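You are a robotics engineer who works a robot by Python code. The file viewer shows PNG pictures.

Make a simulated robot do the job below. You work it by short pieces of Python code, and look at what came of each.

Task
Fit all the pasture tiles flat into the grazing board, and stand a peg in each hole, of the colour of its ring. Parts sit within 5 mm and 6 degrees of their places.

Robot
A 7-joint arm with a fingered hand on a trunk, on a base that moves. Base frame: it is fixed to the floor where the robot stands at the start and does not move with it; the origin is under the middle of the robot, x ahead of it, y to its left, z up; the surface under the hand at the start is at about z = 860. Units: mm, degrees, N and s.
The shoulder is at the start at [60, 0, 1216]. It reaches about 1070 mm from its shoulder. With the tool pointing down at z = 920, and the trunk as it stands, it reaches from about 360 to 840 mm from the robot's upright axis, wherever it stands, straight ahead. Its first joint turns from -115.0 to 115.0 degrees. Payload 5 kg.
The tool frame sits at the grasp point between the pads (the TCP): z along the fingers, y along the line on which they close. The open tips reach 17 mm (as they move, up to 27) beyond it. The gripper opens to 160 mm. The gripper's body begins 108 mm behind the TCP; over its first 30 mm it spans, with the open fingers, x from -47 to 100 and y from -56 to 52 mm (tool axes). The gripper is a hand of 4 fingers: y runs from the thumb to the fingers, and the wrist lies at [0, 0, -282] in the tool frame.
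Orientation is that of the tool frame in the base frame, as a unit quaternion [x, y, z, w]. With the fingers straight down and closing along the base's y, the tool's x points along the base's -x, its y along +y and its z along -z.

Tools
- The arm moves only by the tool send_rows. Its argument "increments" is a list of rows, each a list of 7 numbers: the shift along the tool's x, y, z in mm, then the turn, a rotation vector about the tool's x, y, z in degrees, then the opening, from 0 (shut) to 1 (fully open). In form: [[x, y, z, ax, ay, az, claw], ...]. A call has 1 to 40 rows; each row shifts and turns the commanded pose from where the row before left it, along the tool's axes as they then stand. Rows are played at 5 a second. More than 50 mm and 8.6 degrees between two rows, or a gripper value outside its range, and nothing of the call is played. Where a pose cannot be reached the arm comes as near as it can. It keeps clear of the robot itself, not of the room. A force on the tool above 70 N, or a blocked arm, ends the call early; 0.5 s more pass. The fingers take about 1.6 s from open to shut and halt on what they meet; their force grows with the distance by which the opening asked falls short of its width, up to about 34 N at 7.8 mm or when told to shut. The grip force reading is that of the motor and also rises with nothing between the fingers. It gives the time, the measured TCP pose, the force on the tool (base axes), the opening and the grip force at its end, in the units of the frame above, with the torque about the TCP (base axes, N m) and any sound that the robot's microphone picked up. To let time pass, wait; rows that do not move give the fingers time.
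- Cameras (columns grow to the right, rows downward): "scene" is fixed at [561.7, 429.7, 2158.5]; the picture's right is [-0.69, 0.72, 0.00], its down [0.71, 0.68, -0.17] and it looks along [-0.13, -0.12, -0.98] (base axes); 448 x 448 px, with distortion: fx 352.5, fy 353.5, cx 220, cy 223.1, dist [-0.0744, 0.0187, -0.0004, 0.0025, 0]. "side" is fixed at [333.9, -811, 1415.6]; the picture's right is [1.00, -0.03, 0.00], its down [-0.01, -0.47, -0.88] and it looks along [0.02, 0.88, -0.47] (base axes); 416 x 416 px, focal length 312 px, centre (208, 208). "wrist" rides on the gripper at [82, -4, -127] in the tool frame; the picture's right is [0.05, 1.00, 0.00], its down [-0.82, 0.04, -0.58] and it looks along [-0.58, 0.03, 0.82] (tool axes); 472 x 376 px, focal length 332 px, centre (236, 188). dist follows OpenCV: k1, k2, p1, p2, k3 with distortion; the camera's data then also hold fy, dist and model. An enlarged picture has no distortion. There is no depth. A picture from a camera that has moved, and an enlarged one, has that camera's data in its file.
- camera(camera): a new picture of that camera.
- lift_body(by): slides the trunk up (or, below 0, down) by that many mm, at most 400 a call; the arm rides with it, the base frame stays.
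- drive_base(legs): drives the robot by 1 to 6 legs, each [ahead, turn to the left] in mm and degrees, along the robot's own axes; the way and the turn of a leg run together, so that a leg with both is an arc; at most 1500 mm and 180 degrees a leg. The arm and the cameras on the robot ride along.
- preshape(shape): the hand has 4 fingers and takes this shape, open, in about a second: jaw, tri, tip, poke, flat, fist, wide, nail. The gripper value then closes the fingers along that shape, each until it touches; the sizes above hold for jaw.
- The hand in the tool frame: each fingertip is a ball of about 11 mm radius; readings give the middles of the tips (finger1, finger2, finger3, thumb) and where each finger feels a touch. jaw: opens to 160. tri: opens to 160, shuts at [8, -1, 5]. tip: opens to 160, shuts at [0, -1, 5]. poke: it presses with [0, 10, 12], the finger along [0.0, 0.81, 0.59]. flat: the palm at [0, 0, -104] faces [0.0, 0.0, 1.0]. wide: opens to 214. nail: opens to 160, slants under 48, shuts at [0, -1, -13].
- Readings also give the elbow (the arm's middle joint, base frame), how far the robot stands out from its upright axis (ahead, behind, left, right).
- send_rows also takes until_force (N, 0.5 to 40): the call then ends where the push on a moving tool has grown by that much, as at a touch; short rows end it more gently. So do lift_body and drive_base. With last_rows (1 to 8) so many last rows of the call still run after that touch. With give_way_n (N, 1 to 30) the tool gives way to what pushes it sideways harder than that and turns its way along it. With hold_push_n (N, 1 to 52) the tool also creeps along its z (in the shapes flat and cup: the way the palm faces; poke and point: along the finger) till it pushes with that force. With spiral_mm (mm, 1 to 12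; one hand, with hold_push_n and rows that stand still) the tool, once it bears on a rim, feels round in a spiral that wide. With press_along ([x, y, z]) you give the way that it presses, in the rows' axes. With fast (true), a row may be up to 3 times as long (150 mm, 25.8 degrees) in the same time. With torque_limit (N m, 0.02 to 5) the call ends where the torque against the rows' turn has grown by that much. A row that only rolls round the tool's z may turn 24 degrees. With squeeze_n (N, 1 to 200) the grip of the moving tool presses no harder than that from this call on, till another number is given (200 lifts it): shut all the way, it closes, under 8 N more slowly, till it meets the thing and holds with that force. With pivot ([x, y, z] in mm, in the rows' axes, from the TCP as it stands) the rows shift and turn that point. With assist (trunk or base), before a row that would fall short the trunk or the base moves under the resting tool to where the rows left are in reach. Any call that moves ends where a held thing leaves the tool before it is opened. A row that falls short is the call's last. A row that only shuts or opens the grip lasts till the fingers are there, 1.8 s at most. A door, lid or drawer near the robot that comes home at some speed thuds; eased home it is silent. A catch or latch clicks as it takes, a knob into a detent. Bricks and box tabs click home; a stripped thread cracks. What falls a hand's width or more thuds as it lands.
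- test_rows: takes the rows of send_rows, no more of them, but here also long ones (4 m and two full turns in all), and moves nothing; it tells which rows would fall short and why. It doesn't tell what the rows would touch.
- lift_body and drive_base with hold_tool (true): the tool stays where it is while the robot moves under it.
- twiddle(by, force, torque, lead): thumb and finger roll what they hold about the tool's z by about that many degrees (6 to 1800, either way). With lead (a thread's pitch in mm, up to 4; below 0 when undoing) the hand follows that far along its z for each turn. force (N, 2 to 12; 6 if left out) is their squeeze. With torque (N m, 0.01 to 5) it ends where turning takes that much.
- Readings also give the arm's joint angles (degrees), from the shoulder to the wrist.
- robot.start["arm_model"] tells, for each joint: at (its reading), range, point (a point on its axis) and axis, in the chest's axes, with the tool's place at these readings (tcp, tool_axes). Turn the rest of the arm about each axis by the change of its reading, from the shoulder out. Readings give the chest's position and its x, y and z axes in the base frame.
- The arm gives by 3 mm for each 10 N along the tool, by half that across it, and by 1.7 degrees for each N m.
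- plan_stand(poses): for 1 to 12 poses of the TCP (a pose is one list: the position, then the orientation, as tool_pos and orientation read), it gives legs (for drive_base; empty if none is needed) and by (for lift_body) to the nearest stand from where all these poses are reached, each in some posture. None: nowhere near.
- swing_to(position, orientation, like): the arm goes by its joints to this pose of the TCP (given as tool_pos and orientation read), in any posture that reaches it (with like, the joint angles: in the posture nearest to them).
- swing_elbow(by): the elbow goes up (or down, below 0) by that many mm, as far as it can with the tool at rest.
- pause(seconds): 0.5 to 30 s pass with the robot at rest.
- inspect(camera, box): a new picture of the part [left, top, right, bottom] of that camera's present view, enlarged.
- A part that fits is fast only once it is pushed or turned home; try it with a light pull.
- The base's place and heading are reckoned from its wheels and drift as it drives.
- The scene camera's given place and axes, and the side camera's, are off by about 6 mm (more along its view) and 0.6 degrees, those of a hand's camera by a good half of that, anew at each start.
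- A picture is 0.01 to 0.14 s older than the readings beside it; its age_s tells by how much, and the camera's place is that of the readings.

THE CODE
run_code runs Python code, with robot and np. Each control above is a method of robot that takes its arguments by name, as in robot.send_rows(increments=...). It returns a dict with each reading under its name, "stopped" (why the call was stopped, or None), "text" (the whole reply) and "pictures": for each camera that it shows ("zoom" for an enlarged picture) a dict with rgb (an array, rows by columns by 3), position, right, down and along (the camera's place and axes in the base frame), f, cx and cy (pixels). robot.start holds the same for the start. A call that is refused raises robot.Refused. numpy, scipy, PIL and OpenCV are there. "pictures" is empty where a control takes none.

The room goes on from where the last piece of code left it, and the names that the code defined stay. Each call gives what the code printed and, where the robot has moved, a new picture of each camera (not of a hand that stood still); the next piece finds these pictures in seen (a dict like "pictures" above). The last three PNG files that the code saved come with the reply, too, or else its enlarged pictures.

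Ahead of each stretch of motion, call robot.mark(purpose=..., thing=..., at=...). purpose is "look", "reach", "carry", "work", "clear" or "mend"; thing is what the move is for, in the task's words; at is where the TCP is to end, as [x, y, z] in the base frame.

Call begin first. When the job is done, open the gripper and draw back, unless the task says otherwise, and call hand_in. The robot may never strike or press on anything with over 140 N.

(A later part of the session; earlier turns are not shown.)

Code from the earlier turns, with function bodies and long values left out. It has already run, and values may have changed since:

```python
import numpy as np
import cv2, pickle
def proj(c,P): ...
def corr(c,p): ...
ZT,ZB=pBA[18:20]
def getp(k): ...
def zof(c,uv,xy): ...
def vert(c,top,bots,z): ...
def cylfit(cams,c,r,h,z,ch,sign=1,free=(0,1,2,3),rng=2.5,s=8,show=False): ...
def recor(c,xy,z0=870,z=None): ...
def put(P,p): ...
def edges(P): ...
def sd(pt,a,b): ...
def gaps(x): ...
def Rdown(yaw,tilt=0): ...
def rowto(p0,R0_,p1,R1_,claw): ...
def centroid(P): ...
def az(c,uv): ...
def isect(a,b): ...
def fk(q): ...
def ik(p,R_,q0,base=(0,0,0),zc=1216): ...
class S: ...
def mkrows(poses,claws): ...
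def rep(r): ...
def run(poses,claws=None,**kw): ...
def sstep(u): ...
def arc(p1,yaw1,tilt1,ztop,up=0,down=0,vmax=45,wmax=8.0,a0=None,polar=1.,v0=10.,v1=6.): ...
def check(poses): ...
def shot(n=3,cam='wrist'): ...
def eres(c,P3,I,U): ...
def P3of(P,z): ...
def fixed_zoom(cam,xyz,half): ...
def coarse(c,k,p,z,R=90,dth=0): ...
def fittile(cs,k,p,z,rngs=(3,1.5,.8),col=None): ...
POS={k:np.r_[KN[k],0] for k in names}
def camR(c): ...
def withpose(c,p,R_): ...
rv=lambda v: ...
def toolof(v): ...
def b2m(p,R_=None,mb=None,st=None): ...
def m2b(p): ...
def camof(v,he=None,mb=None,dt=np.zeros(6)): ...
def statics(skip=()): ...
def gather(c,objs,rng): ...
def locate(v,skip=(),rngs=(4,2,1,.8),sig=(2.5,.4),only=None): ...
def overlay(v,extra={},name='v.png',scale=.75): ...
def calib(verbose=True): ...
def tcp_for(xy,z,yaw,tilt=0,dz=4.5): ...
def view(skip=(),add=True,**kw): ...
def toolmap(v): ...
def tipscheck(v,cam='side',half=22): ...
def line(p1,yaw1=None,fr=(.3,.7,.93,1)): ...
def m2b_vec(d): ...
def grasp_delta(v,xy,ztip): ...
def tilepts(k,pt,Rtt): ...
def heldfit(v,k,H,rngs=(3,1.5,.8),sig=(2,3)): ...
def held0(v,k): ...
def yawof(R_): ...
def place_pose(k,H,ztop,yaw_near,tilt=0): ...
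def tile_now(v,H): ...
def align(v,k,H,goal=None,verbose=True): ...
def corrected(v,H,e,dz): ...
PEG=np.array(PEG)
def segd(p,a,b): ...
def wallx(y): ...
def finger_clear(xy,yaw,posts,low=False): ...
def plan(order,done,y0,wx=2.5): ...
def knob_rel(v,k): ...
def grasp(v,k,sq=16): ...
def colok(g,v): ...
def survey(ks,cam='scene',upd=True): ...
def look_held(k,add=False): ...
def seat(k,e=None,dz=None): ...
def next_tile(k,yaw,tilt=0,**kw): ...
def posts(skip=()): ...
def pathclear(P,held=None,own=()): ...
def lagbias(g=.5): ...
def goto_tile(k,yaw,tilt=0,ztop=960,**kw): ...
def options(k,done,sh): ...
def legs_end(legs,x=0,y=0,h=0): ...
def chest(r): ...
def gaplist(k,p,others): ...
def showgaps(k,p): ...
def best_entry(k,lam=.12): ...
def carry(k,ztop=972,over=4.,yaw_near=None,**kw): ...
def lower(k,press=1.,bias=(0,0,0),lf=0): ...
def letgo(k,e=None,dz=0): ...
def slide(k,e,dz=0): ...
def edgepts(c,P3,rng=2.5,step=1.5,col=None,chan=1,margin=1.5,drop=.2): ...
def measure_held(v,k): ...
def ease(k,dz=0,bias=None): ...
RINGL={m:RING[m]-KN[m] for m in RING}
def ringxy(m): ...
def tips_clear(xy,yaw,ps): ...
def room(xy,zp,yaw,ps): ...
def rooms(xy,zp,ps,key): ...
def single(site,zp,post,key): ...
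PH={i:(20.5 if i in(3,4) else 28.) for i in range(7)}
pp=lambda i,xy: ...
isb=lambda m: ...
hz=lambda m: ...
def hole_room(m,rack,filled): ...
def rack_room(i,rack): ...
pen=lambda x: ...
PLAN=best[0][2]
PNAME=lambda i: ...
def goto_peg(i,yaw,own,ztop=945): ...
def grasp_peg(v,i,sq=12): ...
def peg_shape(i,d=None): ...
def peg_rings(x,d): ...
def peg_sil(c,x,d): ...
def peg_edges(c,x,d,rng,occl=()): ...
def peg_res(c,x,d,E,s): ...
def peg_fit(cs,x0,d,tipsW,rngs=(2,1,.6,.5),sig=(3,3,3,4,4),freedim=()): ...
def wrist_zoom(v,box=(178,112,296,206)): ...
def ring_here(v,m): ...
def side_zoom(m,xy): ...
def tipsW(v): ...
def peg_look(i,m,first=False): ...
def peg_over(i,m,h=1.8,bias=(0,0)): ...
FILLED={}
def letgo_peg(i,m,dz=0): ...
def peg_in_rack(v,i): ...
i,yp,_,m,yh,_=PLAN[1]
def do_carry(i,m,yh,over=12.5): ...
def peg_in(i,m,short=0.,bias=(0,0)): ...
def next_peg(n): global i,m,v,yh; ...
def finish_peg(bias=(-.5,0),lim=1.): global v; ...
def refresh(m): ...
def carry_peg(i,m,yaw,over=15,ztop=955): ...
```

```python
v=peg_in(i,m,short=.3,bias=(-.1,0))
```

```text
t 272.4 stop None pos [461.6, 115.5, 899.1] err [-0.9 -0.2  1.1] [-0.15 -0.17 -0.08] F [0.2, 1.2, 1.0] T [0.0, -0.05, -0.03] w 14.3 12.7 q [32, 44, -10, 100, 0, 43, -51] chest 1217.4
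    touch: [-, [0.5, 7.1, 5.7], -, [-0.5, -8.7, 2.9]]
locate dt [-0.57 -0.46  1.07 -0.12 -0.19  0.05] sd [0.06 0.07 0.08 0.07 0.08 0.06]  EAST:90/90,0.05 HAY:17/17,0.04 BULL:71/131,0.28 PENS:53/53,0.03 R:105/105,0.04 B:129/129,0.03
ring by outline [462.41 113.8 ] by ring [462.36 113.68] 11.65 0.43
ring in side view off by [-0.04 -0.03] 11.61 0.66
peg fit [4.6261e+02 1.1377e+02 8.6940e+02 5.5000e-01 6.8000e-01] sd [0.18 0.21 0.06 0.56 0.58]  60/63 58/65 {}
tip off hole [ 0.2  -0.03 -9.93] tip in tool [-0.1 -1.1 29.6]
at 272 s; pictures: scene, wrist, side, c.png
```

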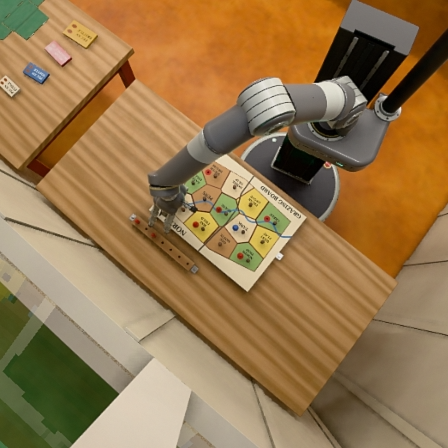

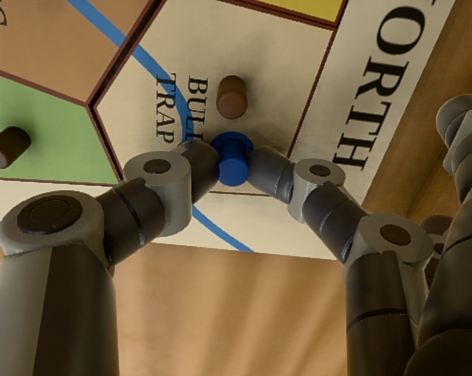

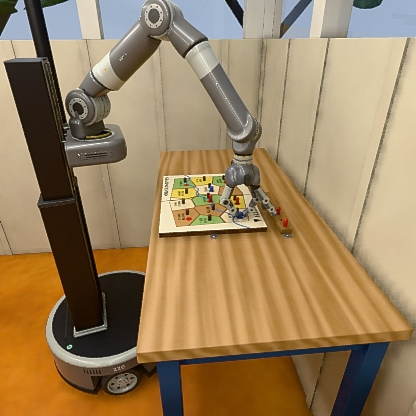

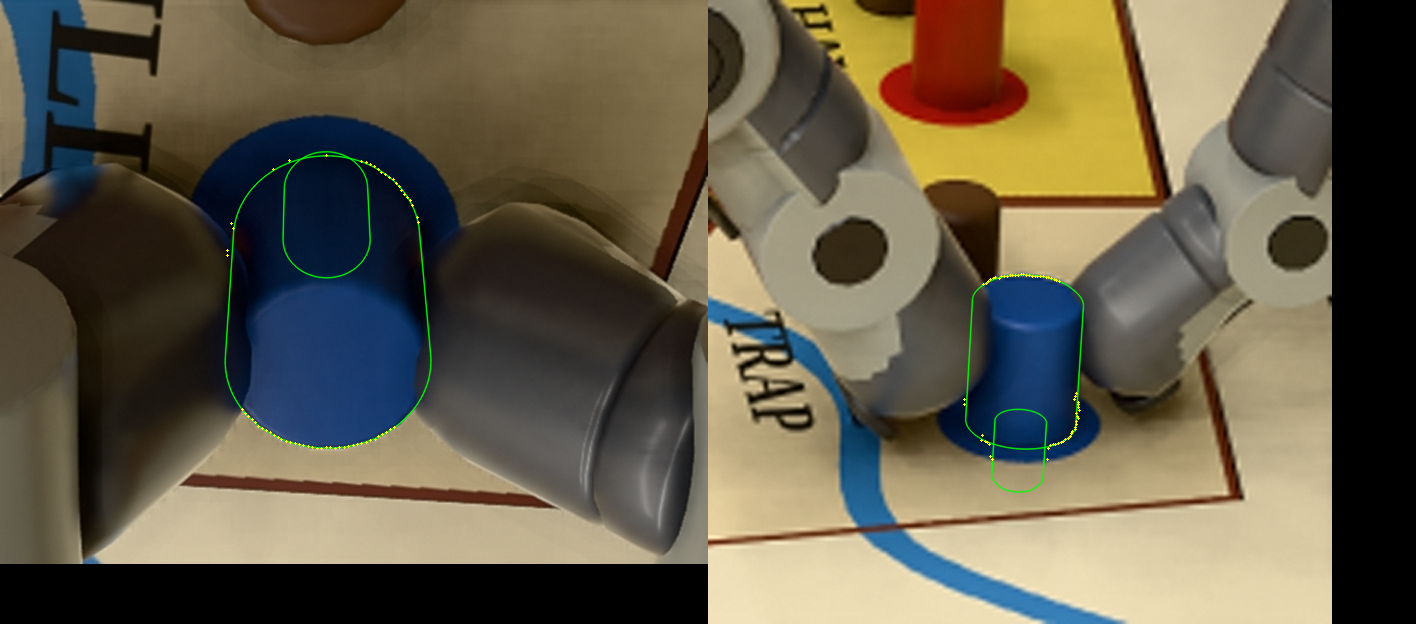

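```python
def next_peg(n,dz=0):
    global i,m,v,yh
    own=[i];letgo_peg(i,m,dz);i,yp,_,m,yh,_=PLAN[n]
    v=goto_peg(i,yp,own)
    if v is None: return
    peg_in_rack(v,i)
    if S.pegq>.6 and np.linalg.norm(S.pegxy-PEG[i])<2.5: v=do_carry(i,m,yh)
refresh(m); next_peg(5,dz=.6)
```

```text
BULL shifted [ 0.53 -0.16  0.38] 0.6
t 273.8 stop None pos [461.6, 115.4, 899.1] err [-0.9 -0.3  0.5] [-0.15 -0.17 -0.08] F [0.1, -0.9, -0.2] T [0.03, -0.03, -0.04] w 22.0 0.0 q [32, 44, -10, 100, 0, 43, -51] chest 1217.4
room {'outer': (13.7, 0), 'tips': (16.7, 0), 'wall': (37.6, 8)}
9 rows: every row is in reach
t 276.1 stop None pos [601.9, 56.2, 930.9] err [-1.   0.3  0.5] [-0.16 -0.   -0.16] F [0.1, -0.2, 0.5] T [-0.02, 0.01, 0.01] w 24.4 0.0 q [34, 61, -13, 60, -6, 71, -48] chest 1217.4
locate dt [ 0.08 -0.57  0.35 -0.1  -0.12  0.04] sd [0.18 0.5  0.71 0.27 0.28 0.14]  BULL:11/11,0.07 R:17/17,0.02 B:85/85,0.02
cam-based tool - cmd [-1.94  0.29  2.34] [-0.32 -0.16 -0.21]
peg [604.06  53.57   6.92  23.5 ] 0.78 off map [ 0.39 -0.35] in tool [ 0.91  1.02 52.69]
delta [  2.24  -0.04 -30.18]
t 278.7 stop None pos [603.5, 55.0, 901.5] err [-1.6 -0.9  1.2] [-0.16 -0.16 -0.  ] F [0.0, 0.4, 0.5] T [-0.01, 0.0, 0.0] w 10.6 11.8 q [34, 64, -13, 59, -6, 69, -48] chest 1217.4
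    touch: [-, [1.6, 8.1, 4.7], -, [0.7, -6.2, 4.0]]
room {'wall': (35.4, 1), 'outer': (17.7, 13), 'tips': (16.5, 13)}
14 rows: every row is in reach
t 281.9 stop None pos [286.1, 110.4, 917.0] err [-1.1  0.2  1.7] [-0.16 -0.16 -0.  ] F [0.1, 0.3, 0.1] T [0.02, -0.02, 0.01] w 11.0 11.5 q [38, 28, -13, 129, 7, 28, -52] chest 1217.6
    touch: [-, [0.7, 6.9, 5.0], -, [0.9, -5.7, 3.7]]
locate dt [-0.22 -0.45 -0.32 -0.11 -0.05 -0.05] sd [0.07 0.08 0.07 0.06 0.06 0.04]  EAST:129/130,0.05 PENS:71/71,0.02 SOUTH:116/116,0.05 R:109/109,0.03 B:128/128,0.04
ring by outline [287.58 110.3 ] by ring [287.52 110.28] 11.57 0.77
ring in side view off by [-0.06 -0.12] 11.57 0.89
peg fit [ 2.8696e+02  1.1054e+02  8.8561e+02  2.8800e+00 -2.7000e-01] sd [0.06 0.09 0.05 0.2  0.22]  78/80 121/126 {}
tip off hole [-0.62  0.24  6.28] tip in tool [ 1.56 -0.6  30.33]
at 282 s; pictures: scene, wrist, side, v.png, c.png
```

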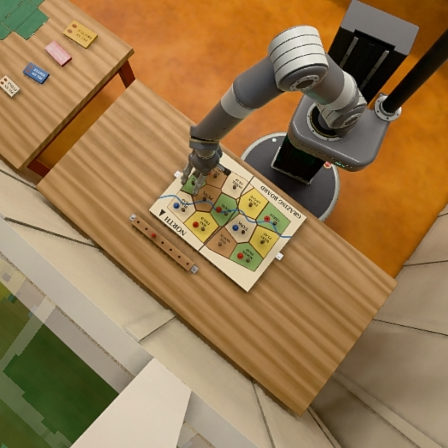

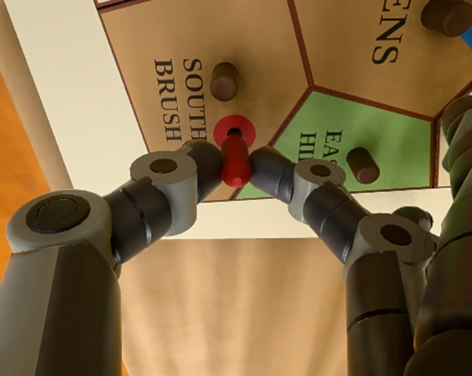

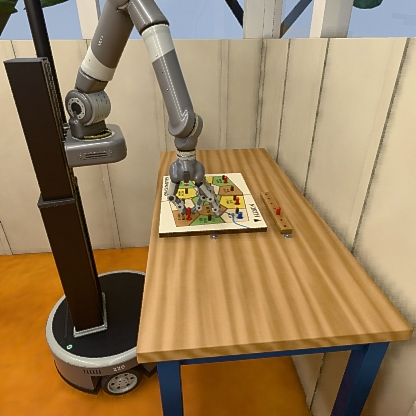

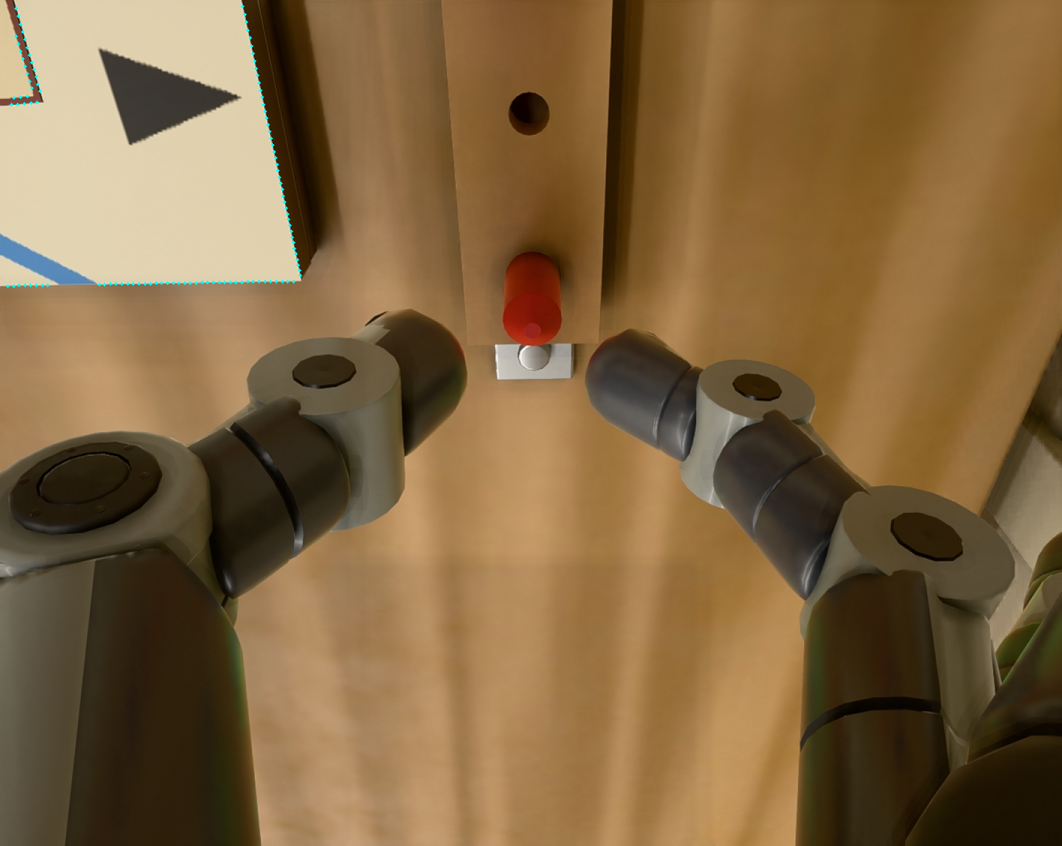

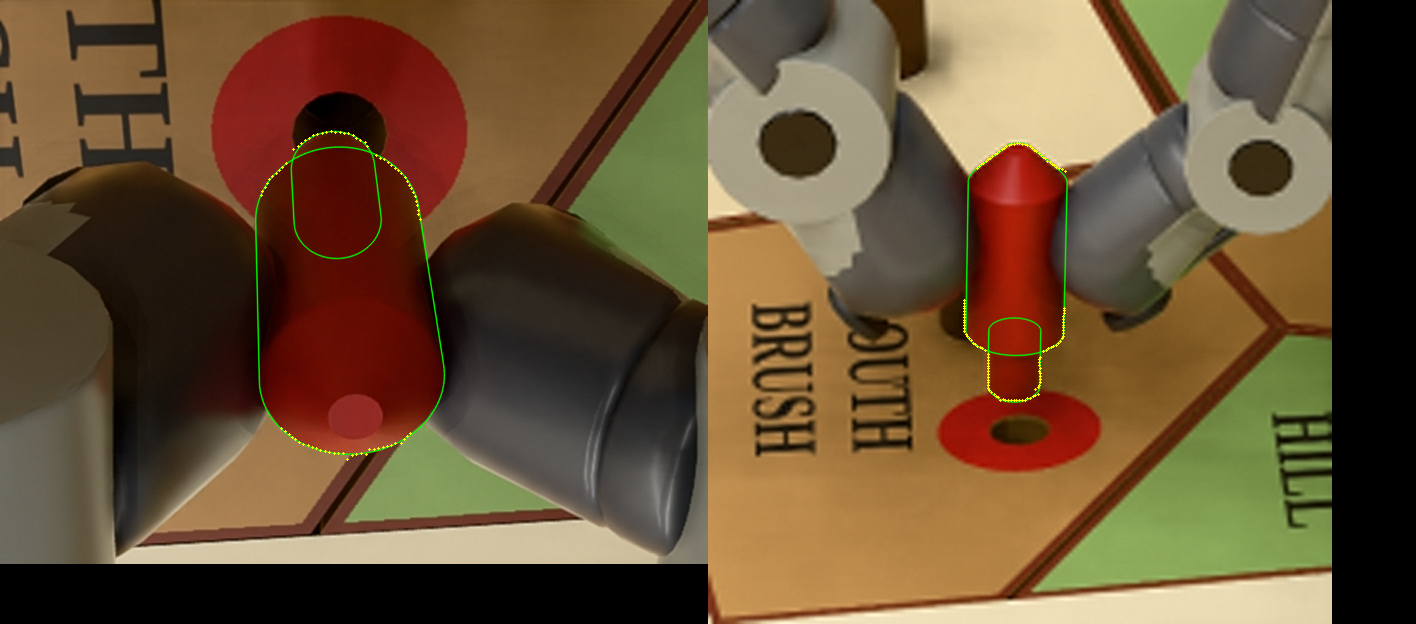

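```python
finish_peg((-.4,0))
```

```text
t 282.7 stop None pos [286.3, 110.2, 912.2] err [-1.1  0.2  1.6] [-0.16 -0.16 -0.16] F [-0.3, 0.6, 0.3] T [-0.01, 0.01, -0.03] w 11.0 12.0 q [38, 29, -13, 128, 8, 28, -52] chest 1217.6
    touch: [-, [0.4, 6.4, 4.9], -, [1.0, -6.6, 3.8]]
locate dt [-0.18  1.05 -0.72 -0.04  0.01 -0.01] sd [0.06 0.07 0.09 0.07 0.07 0.04]  EAST:120/120,0.04 PENS:67/67,0.01 SOUTH:120/120,0.05 R:110/110,0.03 B:125/125,0.04
ring by outline [287.58 110.3 ] by ring [287.52 110.29] 11.57 0.67
ring in side view off by [-0.06 -0.09] 11.58 0.88
peg fit [ 2.8737e+02  1.1069e+02  8.8088e+02  3.1100e+00 -2.6000e-01] sd [0.07 0.08 0.05 0.26 0.22]  76/78 97/114 {}
tip off hole [-0.21  0.38  1.54] tip in tool [ 1.53 -0.67 30.36]
t 284.6 stop None pos [285.5, 109.9, 899.4] err [-2.   0.3  0.2] [-0.16 -0.16 -0.  ] F [-0.7, 0.6, -0.3] T [0.02, -0.01, -0.01] w 11.0 12.1 q [39, 30, -12, 128, 9, 26, -52] chest 1217.6
    touch: [-, [0.7, 7.3, 5.1], -, [2.0, -5.8, 4.5]]
locate dt [ 0.58 -0.71  0.27 -0.2   0.1  -0.  ] sd [0.06 0.07 0.09 0.06 0.08 0.05]  EAST:107/107,0.04 PENS:63/63,0.02 SOUTH:125/125,0.07 R:88/88,0.04 B:121/121,0.04
ring by outline [287.56 110.25] by ring [287.48 110.25] 11.55 0.46
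ring in side view off by [-0.08 -0.18] 11.56 0.78
peg fit [286.89 109.07 869.59   2.66   2.66] sd [0.14 0.14 0.07 0.33 0.29]  62/72 59/60 {}
tip off hole [-0.66 -1.17 -9.75] tip in tool [ 0.13 -0.58 30.28]
at 285 s; pictures: scene, wrist, side, c.png
```

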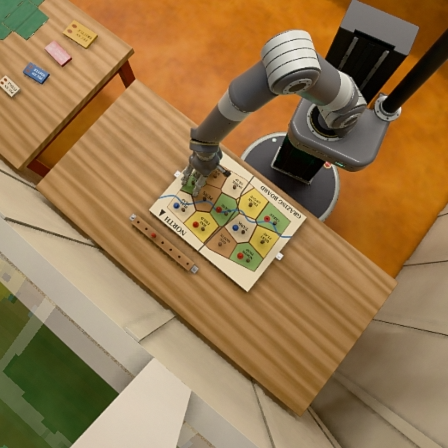

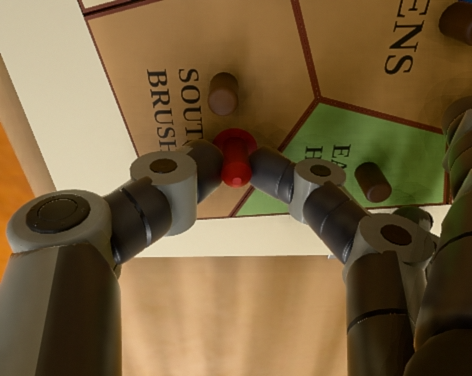

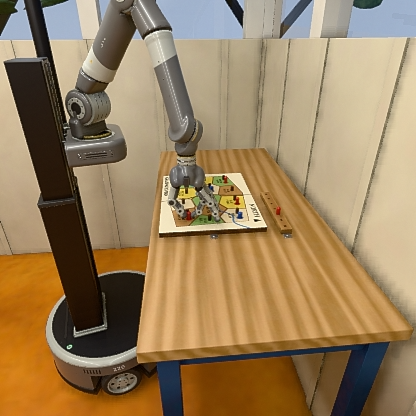

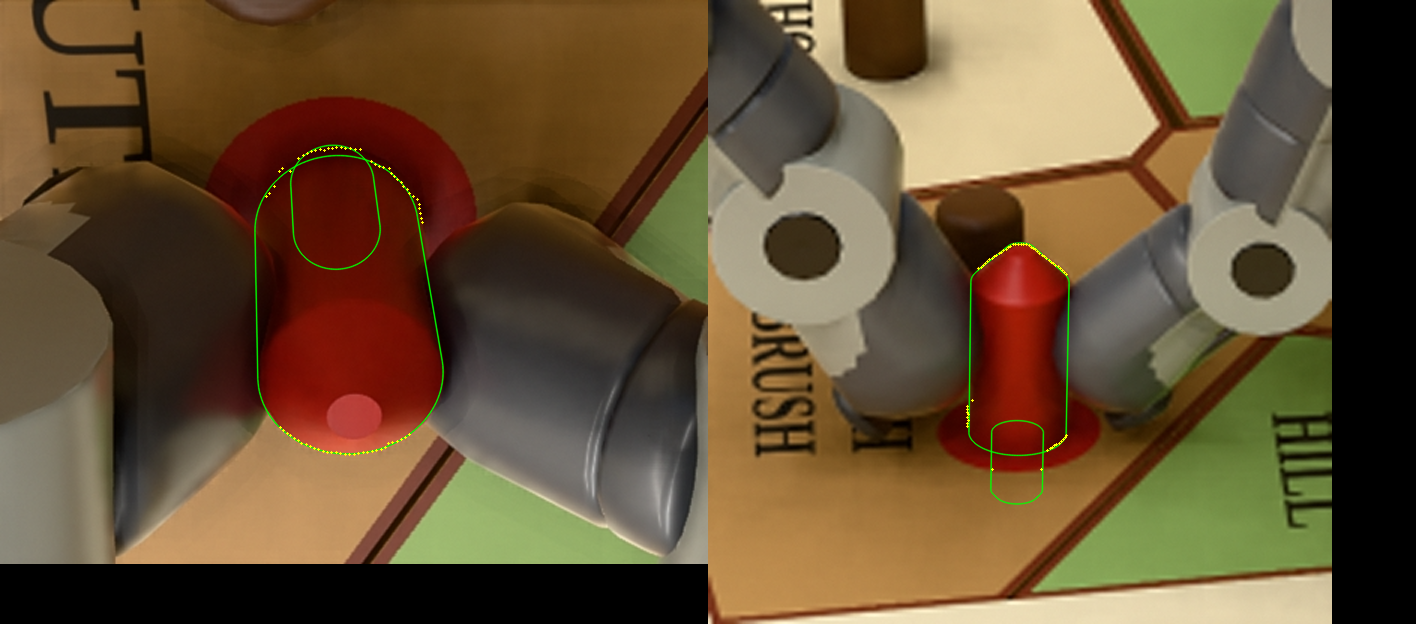

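```python
refresh(m); next_peg(6)
```

```text
SOUTH shifted [-0.03 -0.03  0.07] 0.52
t 285.9 stop None pos [285.6, 109.8, 899.5] err [-1.9  0.2  0.3] [-0.16 -0.16 -0.  ] F [0.0, -0.2, -0.8] T [0.03, 0.02, 0.0] w 19.1 0.1 q [39, 30, -12, 128, 9, 26, -52] chest 1217.6
room {'outer': (16.5, 0), 'tips': (11.2, 0), 'wall': (38.4, 12)}
13 rows: every row is in reach
t 289.0 stop None pos [595.6, 137.2, 931.3] err [-1.5  1.   0.9] [ 0.03 -0.41  0.1 ] F [-0.3, -0.5, 0.3] T [0.0, 0.03, -0.05] w 24.0 0.0 q [31, 55, -6, 71, -11, 64, -67] chest 1217.6
locate dt [ 0.52  0.76 -0.16 -0.14 -0.07  0.09] sd [0.21 0.38 0.58 0.23 0.23 0.09]  BULL:38/38,0.05 R:40/40,0.02 B:113/113,0.02
cam-based tool - cmd [-2.43 -0.94  2.37] [-0.   -0.5  -0.23]
peg [598.49 133.71   6.9   23.5 ] 0.7 off map [0.26 0.06] in tool [ 0.09  0.63 52.22]
delta [  2.13   0.25 -29.7 ]
t 291.3 stop None pos [596.9, 135.9, 902.4] err [-2.3 -0.5  1.7] [-0.02 -0.26 -0.26] F [0.7, 0.9, 0.0] T [-0.01, 0.02, -0.02] w 10.1 12.1 q [31, 58, -6, 70, -10, 62, -66] chest 1217.6
    touch: [-, [-0.1, 6.7, 5.5], -, [0.1, -6.9, 3.7]]
room {'wall': (36.3, 1), 'tips': (16.7, 15), 'outer': (12.7, 15)}
16 rows: every row is in reach
t 294.9 stop None pos [265.2, 393.5, 914.1] err [-0.9  1.  -1.2] [-0.02 -0.26 -0.26] F [-0.8, 0.2, 0.2] T [-0.01, 0.0, -0.03] w 9.6 12.1 q [2, 22, -4, 141, 1, 19, -28] chest 1217.3
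    touch: [-, [-0.6, 8.1, 6.1], -, [-0.4, -5.8, 4.2]]
locate dt [ 1.08  0.04 -0.09  0.04 -0.1   0.06] sd [0.04 0.05 0.06 0.02 0.03 0.01]  WEST:111/111,0.04 PECAN:112/112,0.09 NORTH:14/14,0.01 CREEK:117/117,0.06 HOUSE:186/186,0.08 EAST:24/24,0.04 OAK:42/42,0.08 TANK:94/94,0.03 HAY:97/97,0.04 HORSE:67/67,0.05 PENS:125/125,0.04 SOUTH:51/51,0.05 R:130/130,0.07 B:79/79,0.01
ring by outline [268.14 392.04] by ring [268.14 392.14] 11.58 0.64
ring in side view off by [-0.01  0.09] 11.62 0.79
peg fit [267.79 393.12 882.55   3.38   1.32] sd [0.07 0.1  0.05 0.19 0.25]  80/84 110/123 {}
tip off hole [-0.35  1.08  3.21] tip in tool [ 1.   -1.28 31.24]
at 295 s; pictures: scene, wrist, side, v.png, c.png
```

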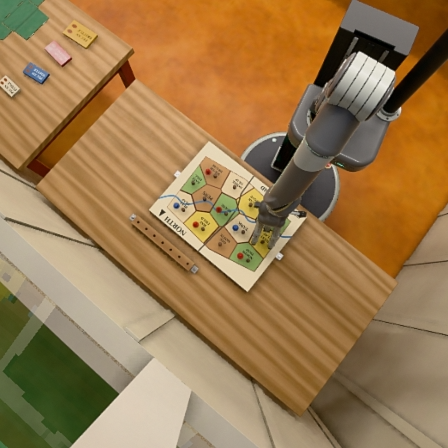

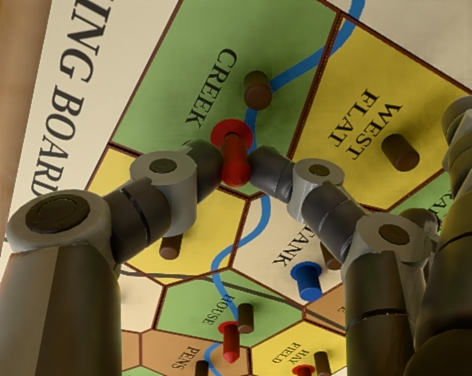

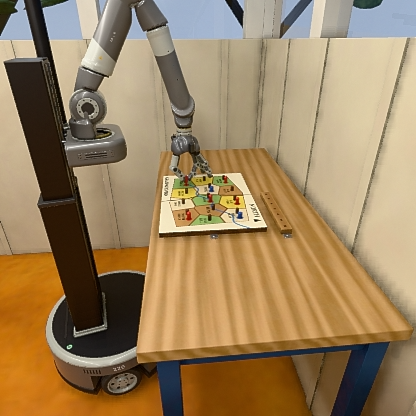

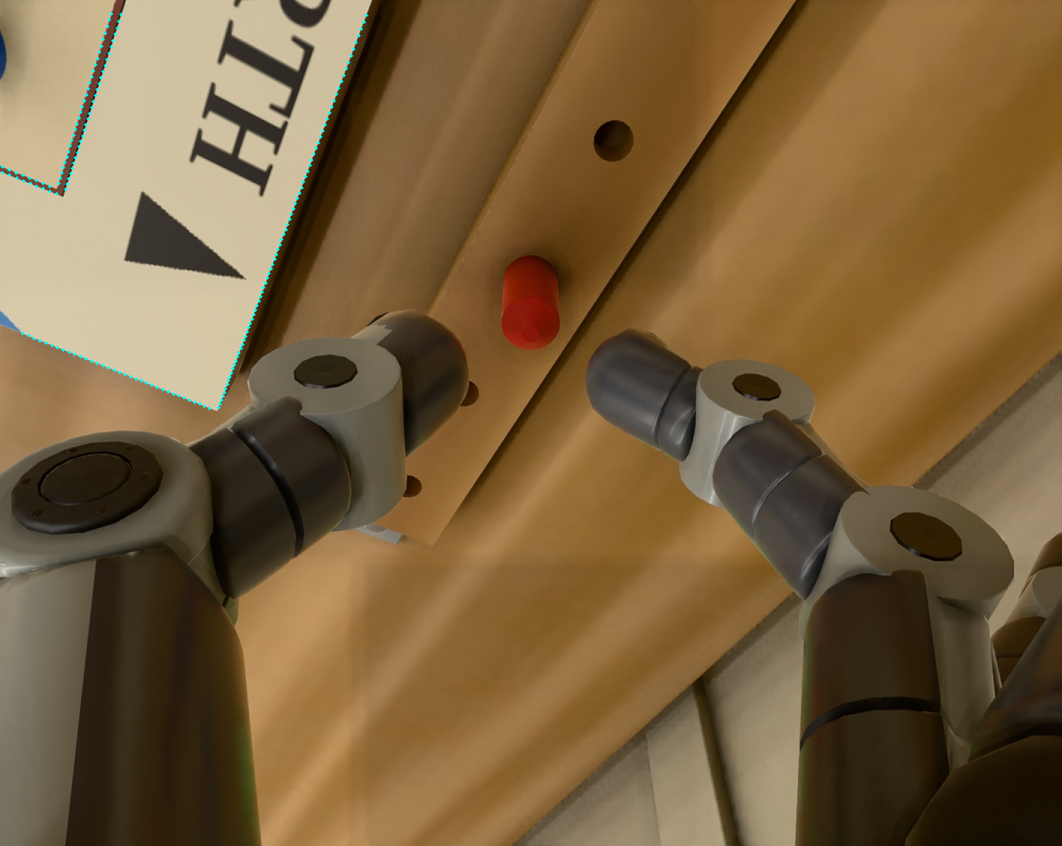

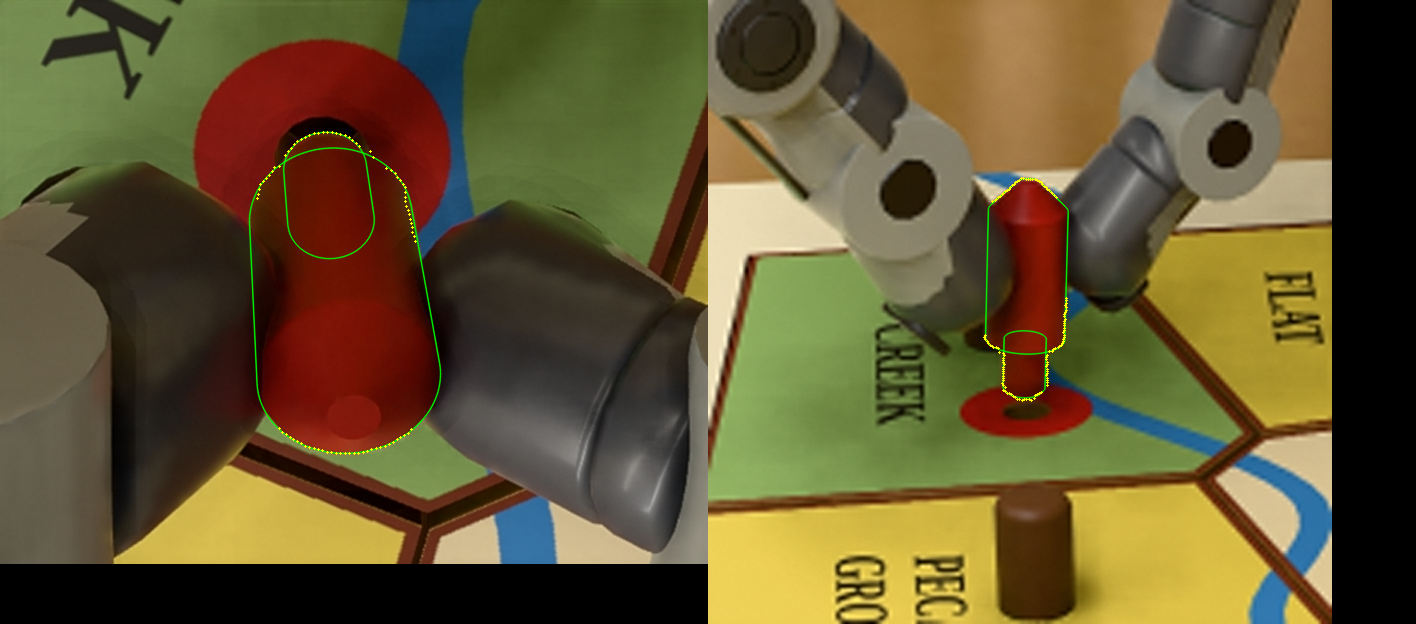

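```python
finish_peg((-.3,0.1))
```

```text
t 295.9 stop None pos [263.6, 393.8, 913.3] err [-2.6  2.3 -0.4] [-0.02 -0.26 -0.26] F [-0.4, -0.6, 0.3] T [-0.01, 0.0, -0.02] w 9.6 11.9 q [3, 22, -4, 141, 1, 19, -28] chest 1217.3
    touch: [-, [0.4, 7.1, 5.6], -, [-0.8, -6.8, 4.5]]
locate dt [ 0.69 -0.22 -0.29 -0.02 -0.03  0.11] sd [0.04 0.05 0.06 0.02 0.03 0.01]  WEST:111/111,0.04 PECAN:112/112,0.09 NORTH:14/14,0.01 CREEK:116/116,0.06 HOUSE:185/185,0.08 EAST:26/26,0.04 OAK:42/42,0.10 TANK:93/93,0.03 HAY:96/96,0.04 HORSE:68/68,0.05 PENS:127/127,0.04 SOUTH:52/52,0.03 R:127/127,0.07 B:79/79,0.01
ring by outline [268.14 392.04] by ring [268.14 392.15] 11.58 0.68
ring in side view off by [-0.02  0.08] 11.61 0.81
peg fit [267.35 392.39 882.06   3.33   1.09] sd [0.07 0.1  0.05 0.21 0.3 ]  78/83 112/118 {}
tip off hole [-0.79  0.35  2.72] tip in tool [ 1.04 -1.28 31.21]
t 297.6 stop None pos [265.7, 391.5, 901.9] err [-1.1  0.3  0.8] [-0.02 -0.26 -0.26] F [-0.5, -0.5, 0.8] T [0.02, -0.01, -0.05] w 9.6 12.0 q [3, 24, -4, 141, 2, 17, -28] chest 1217.3
    touch: [-, [-0.5, 7.2, 6.1], -, [-0.9, -5.7, 3.6]]
locate dt [-0.13  0.01  0.02  0.02 -0.03  0.08] sd [0.04 0.05 0.07 0.03 0.03 0.01]  WEST:76/76,0.04 PECAN:109/109,0.08 CREEK:94/116,0.25 HOUSE:186/186,0.07 OAK:33/33,0.11 TANK:93/93,0.02 HAY:76/76,0.03 HORSE:63/63,0.04 PENS:94/94,0.04 SOUTH:36/36,0.04 R:110/110,0.06 B:63/63,0.01
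ring by outline [268.45 391.39] by ring [268.51 391.42] 11.68 0.47
ring in side view off by [0.02 0.08] 11.62 0.61
peg fit [268.47 391.07 869.65   2.8    1.6 ] sd [0.15 0.19 0.06 0.35 0.41]  60/73 53/56 {}
tip off hole [ 0.02 -0.32 -9.69] tip in tool [ 0.79 -1.17 31.16]
at 298 s; pictures: scene, wrist, side, c.png
```

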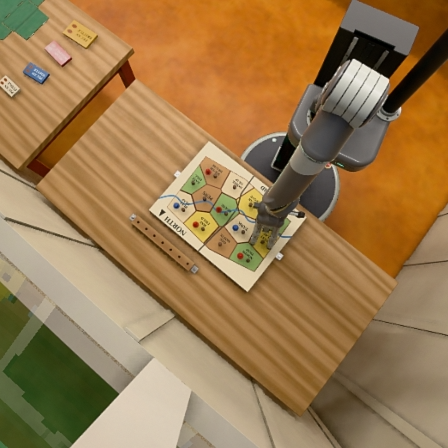

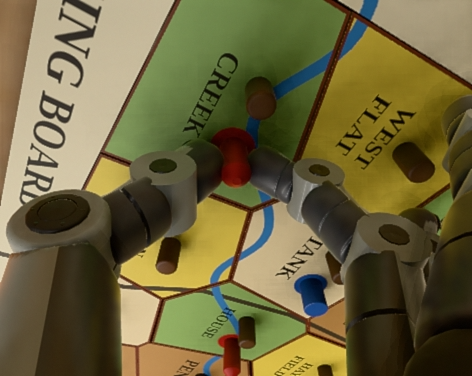

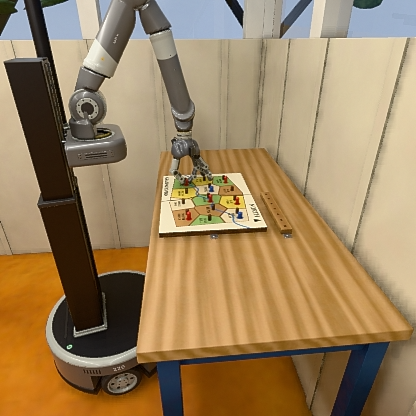

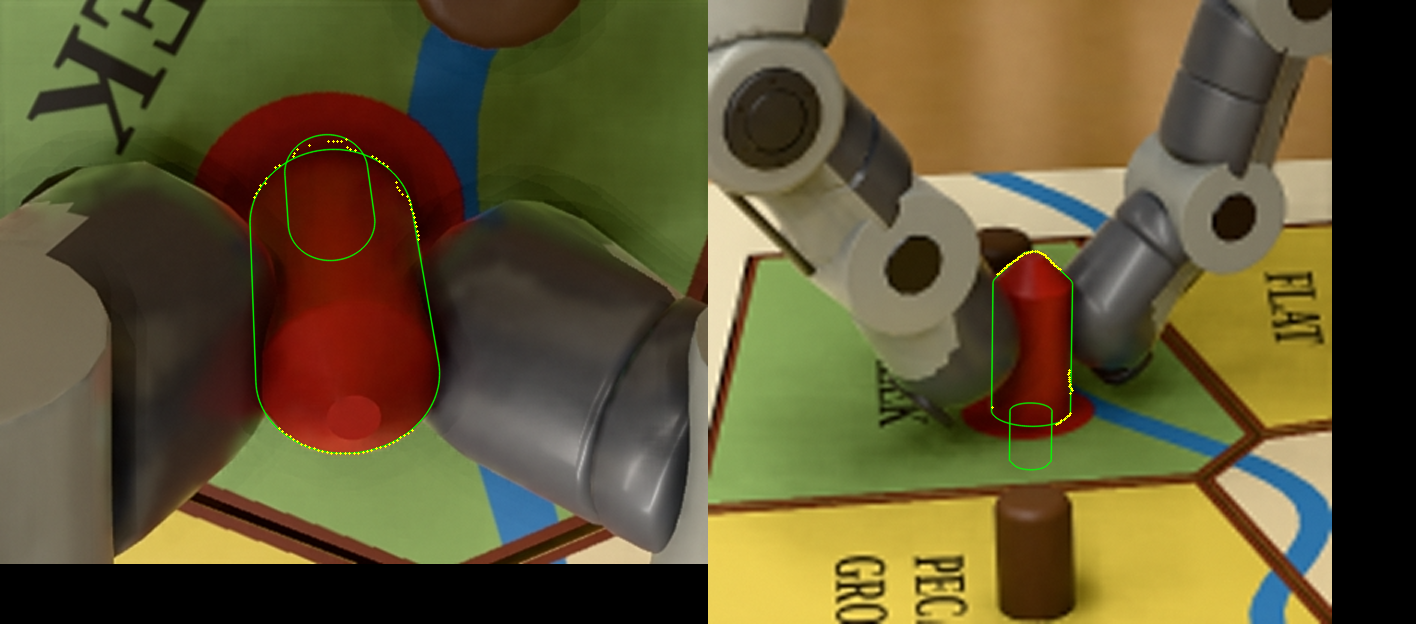

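```python
refresh(m)
pe=[270,590,1050]
P=arc(pe,S.yaw,0,None,up=45,polar=0)
print(np.round([p[0] for p in P],0))
if pathclear(P,own=[i])>4 and check(P):
    letgo_peg(i,m)
    robot.mark(purpose='clear',thing='grazing board',at=[float(x) for x in pe])
    c0=S.claw
    cl=[c0 if p[0][2]<950 else None for p in P];k=sum(c is not None for c in cl)
    cl=[c0]*k+list(np.linspace(c0,.7,len(P)-k+1)[1:])
    run(P,cl)
```

```text
CREEK shifted [ 0.33 -0.69  0.11] 0.5
[[ 267.  391.  910.]
 [ 267.  391.  926.]
 [ 267.  392.  950.]
 [ 267.  417.  970.]
 [ 268.  453.  985.]
 [ 268.  495.  999.]
 [ 269.  530. 1012.]
 [ 269.  558. 1023.]
 [ 270.  577. 1034.]
 [ 270.  588. 1044.]
 [ 270.  590. 1050.]]
room {'outer': (9.1, 0), 'tips': (15.9, 0)}
11 rows: every row is in reach
t 298.9 stop None pos [265.9, 391.7, 901.9] err [-0.9  0.5  0.8] [-0.02 -0.26 -0.26] F [0.6, 0.2, -0.3] T [-0.03, 0.01, 0.0] w 18.1 0.1 q [3, 24, -4, 141, 2, 17, -28] chest 1217.3
t 301.6 stop None pos [270.0, 591.2, 1050.3] err [0.  1.2 0.3] [-0.02 -0.26 -0.26] F [0.1, 0.0, 0.1] T [-0.01, -0.03, 0.01] w 107.2 0.0 q [-20, 12, 0, 124, -14, 51, -5] chest 1217.3
at 302 s; pictures: scene, wrist, side
```

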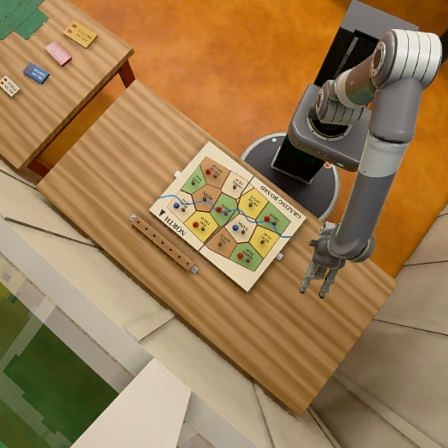

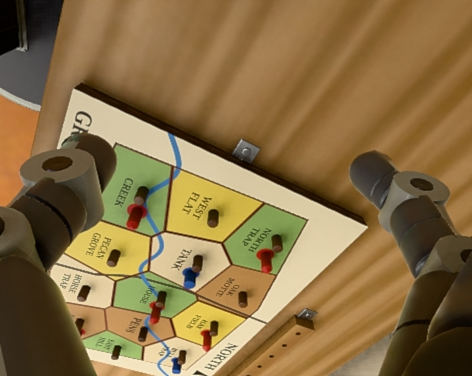

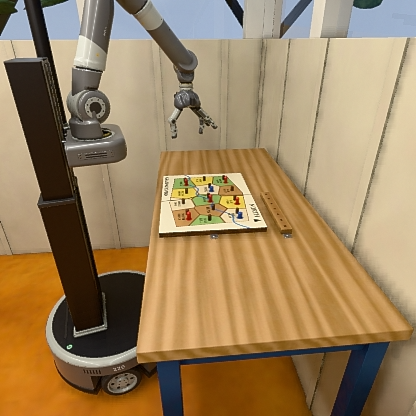

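```python
survey(list(POS.keys()),upd=False)
from PIL import Image
a=fixed_zoom('scene',[365,265,880],80)['rgb'];b=fixed_zoom('side',[365,230,885],56)['rgb']
c=robot.inspect(camera='wrist',box=[60,130,320,376])['pictures']['zoom']['rgb']
for n,x in (('a',a),('b',b),('c',c)):
    im=Image.fromarray(np.asarray(x).astype(np.uint8));print(im.size);im.resize((int(im.width*1.7),int(im.height*1.7)),Image.LANCZOS).save(n+'.png')
```

```text
WEST moved [-0. -0.  0.] off place [-0.04  0.12  0.08] 0.91 0.05
  PECAN moved [-0.  0.  0.] off place [-0.26 -0.37 -0.02] 0.86 0.05
  NORTH moved [-0. -0. -0.] off place [-0.15 -0.27 -0.17] 0.97 0.05
  CREEK moved [-0.03  0.   -0.04] off place [-0.14 -0.18 -0.27] 0.92 0.04
  HOUSE moved [ 0.08 -0.12  0.1 ] off place [ 0.37 -0.31  0.55] 0.82 0.08
  EAST moved [ 0.02 -0.   -0.02] off place [-1.09 -0.25  0.38] 0.97 0.05
  OAK moved [-0.01 -0.   -0.  ] off place [-0.76  0.7   0.03] 0.93 0.04
  TANK moved [ 0.04 -0.13 -0.02] off place [-0.22 -1.02  0.04] 0.92 0.06
  HAY moved [-0.04  0.08  0.02] off place [-0.   -0.76 -0.31] 0.97 0.06
  BULL moved [ 0.05  0.02 -0.01] off place [ 0.39 -0.64  0.07] 0.93 0.06
  HORSE moved [ 0. -0. -0.] off place [-0.23 -0.22 -0.06] 0.93 0.05
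  PENS moved [-0.07  0.03 -0.05] off place [-1.5  -1.12  0.11] 0.92 0.07
  SOUTH moved [-0.05 -0.07  0.01] off place [-0.79 -0.69 -0.01] 0.97 0.07
(448, 448)
(416, 416)
(472, 376)
at 302 s; pictures: a.png, b.png, c.png
```

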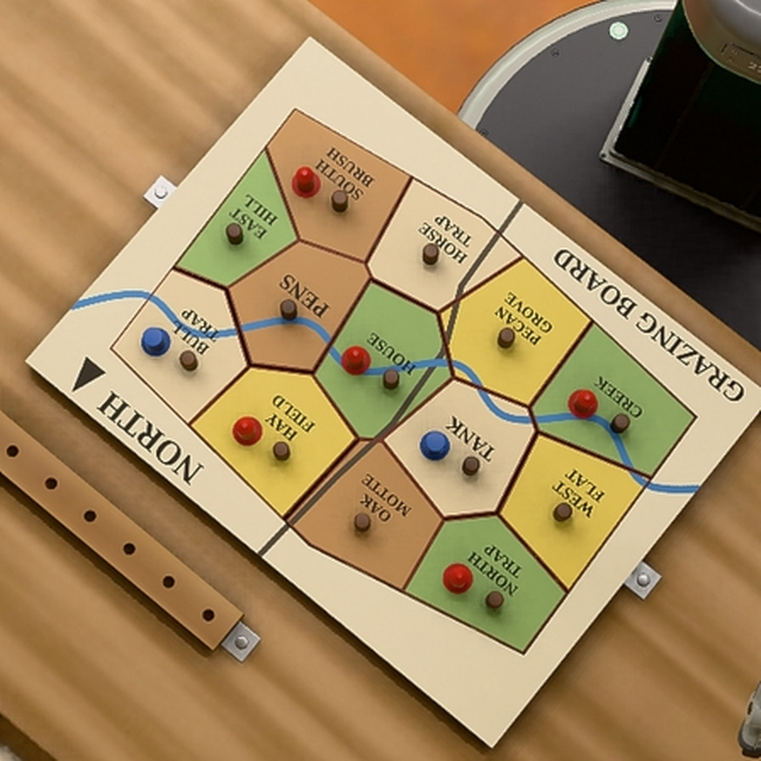

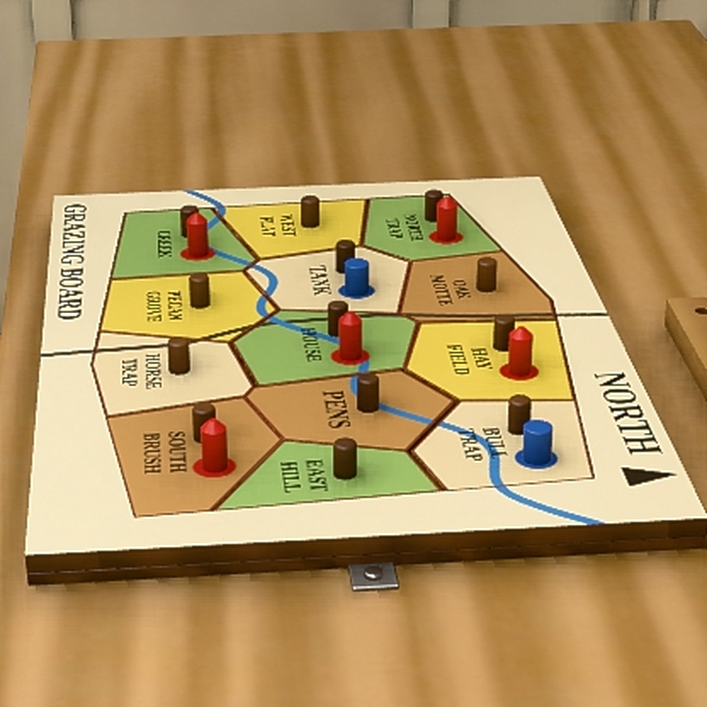

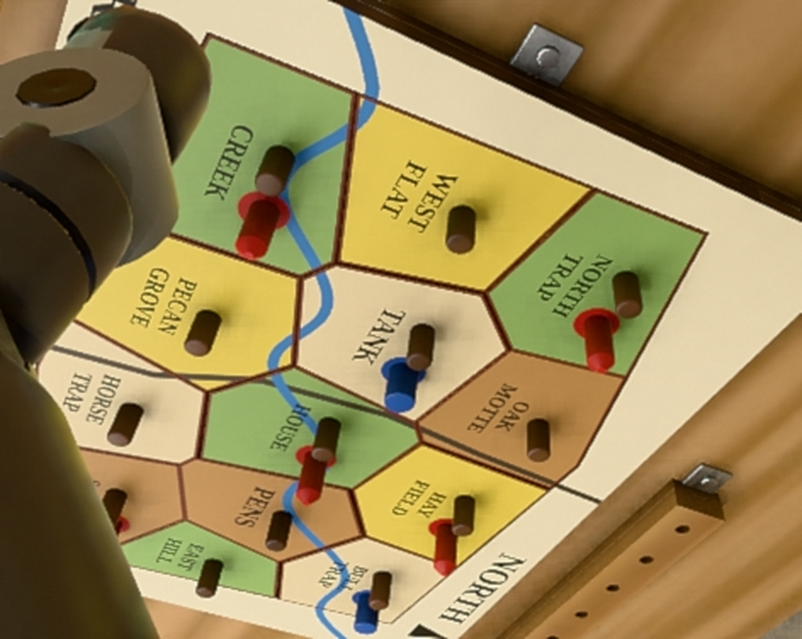

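```python
ims=[]
for mm,ii in FILLED.items():
    xy=put(RINGL[mm][None],POS[mm])[0]
    c=fixed_zoom('side',[*xy,ZB+10],10);x=np.ascontiguousarray(np.asarray(c['rgb']).astype(np.uint8))
    u,w=proj(c,[*xy,ZB+PH[ii]]);cv2.drawMarker(x,(int(u),int(w)),(0,255,0),cv2.MARKER_CROSS,14,1)
    cv2.putText(x,mm,(5,20),0,.7,(255,255,255),2);ims.append(x)
ims.append(np.zeros_like(ims[0]))
Image.fromarray(np.vstack([np.hstack(ims[:4]),np.hstack(ims[4:])])).save('a.png')
q=[np.asarray(fixed_zoom('side',[x,y,880],27)['rgb']).astype(np.uint8) for y in(370,150) for x in (290,440)]
Image.fromarray(np.vstack([np.hstack(q[:2]),np.hstack(q[2:])])).resize((1248,1248),Image.LANCZOS).save('b.png')
print(FILLED)
```

```text
{'TANK': 4, 'NORTH': 6, 'HOUSE': 5, 'HAY': 1, 'BULL': 3, 'SOUTH': 0, 'CREEK': 2}
at 302 s; pictures: a.png, b.png
```

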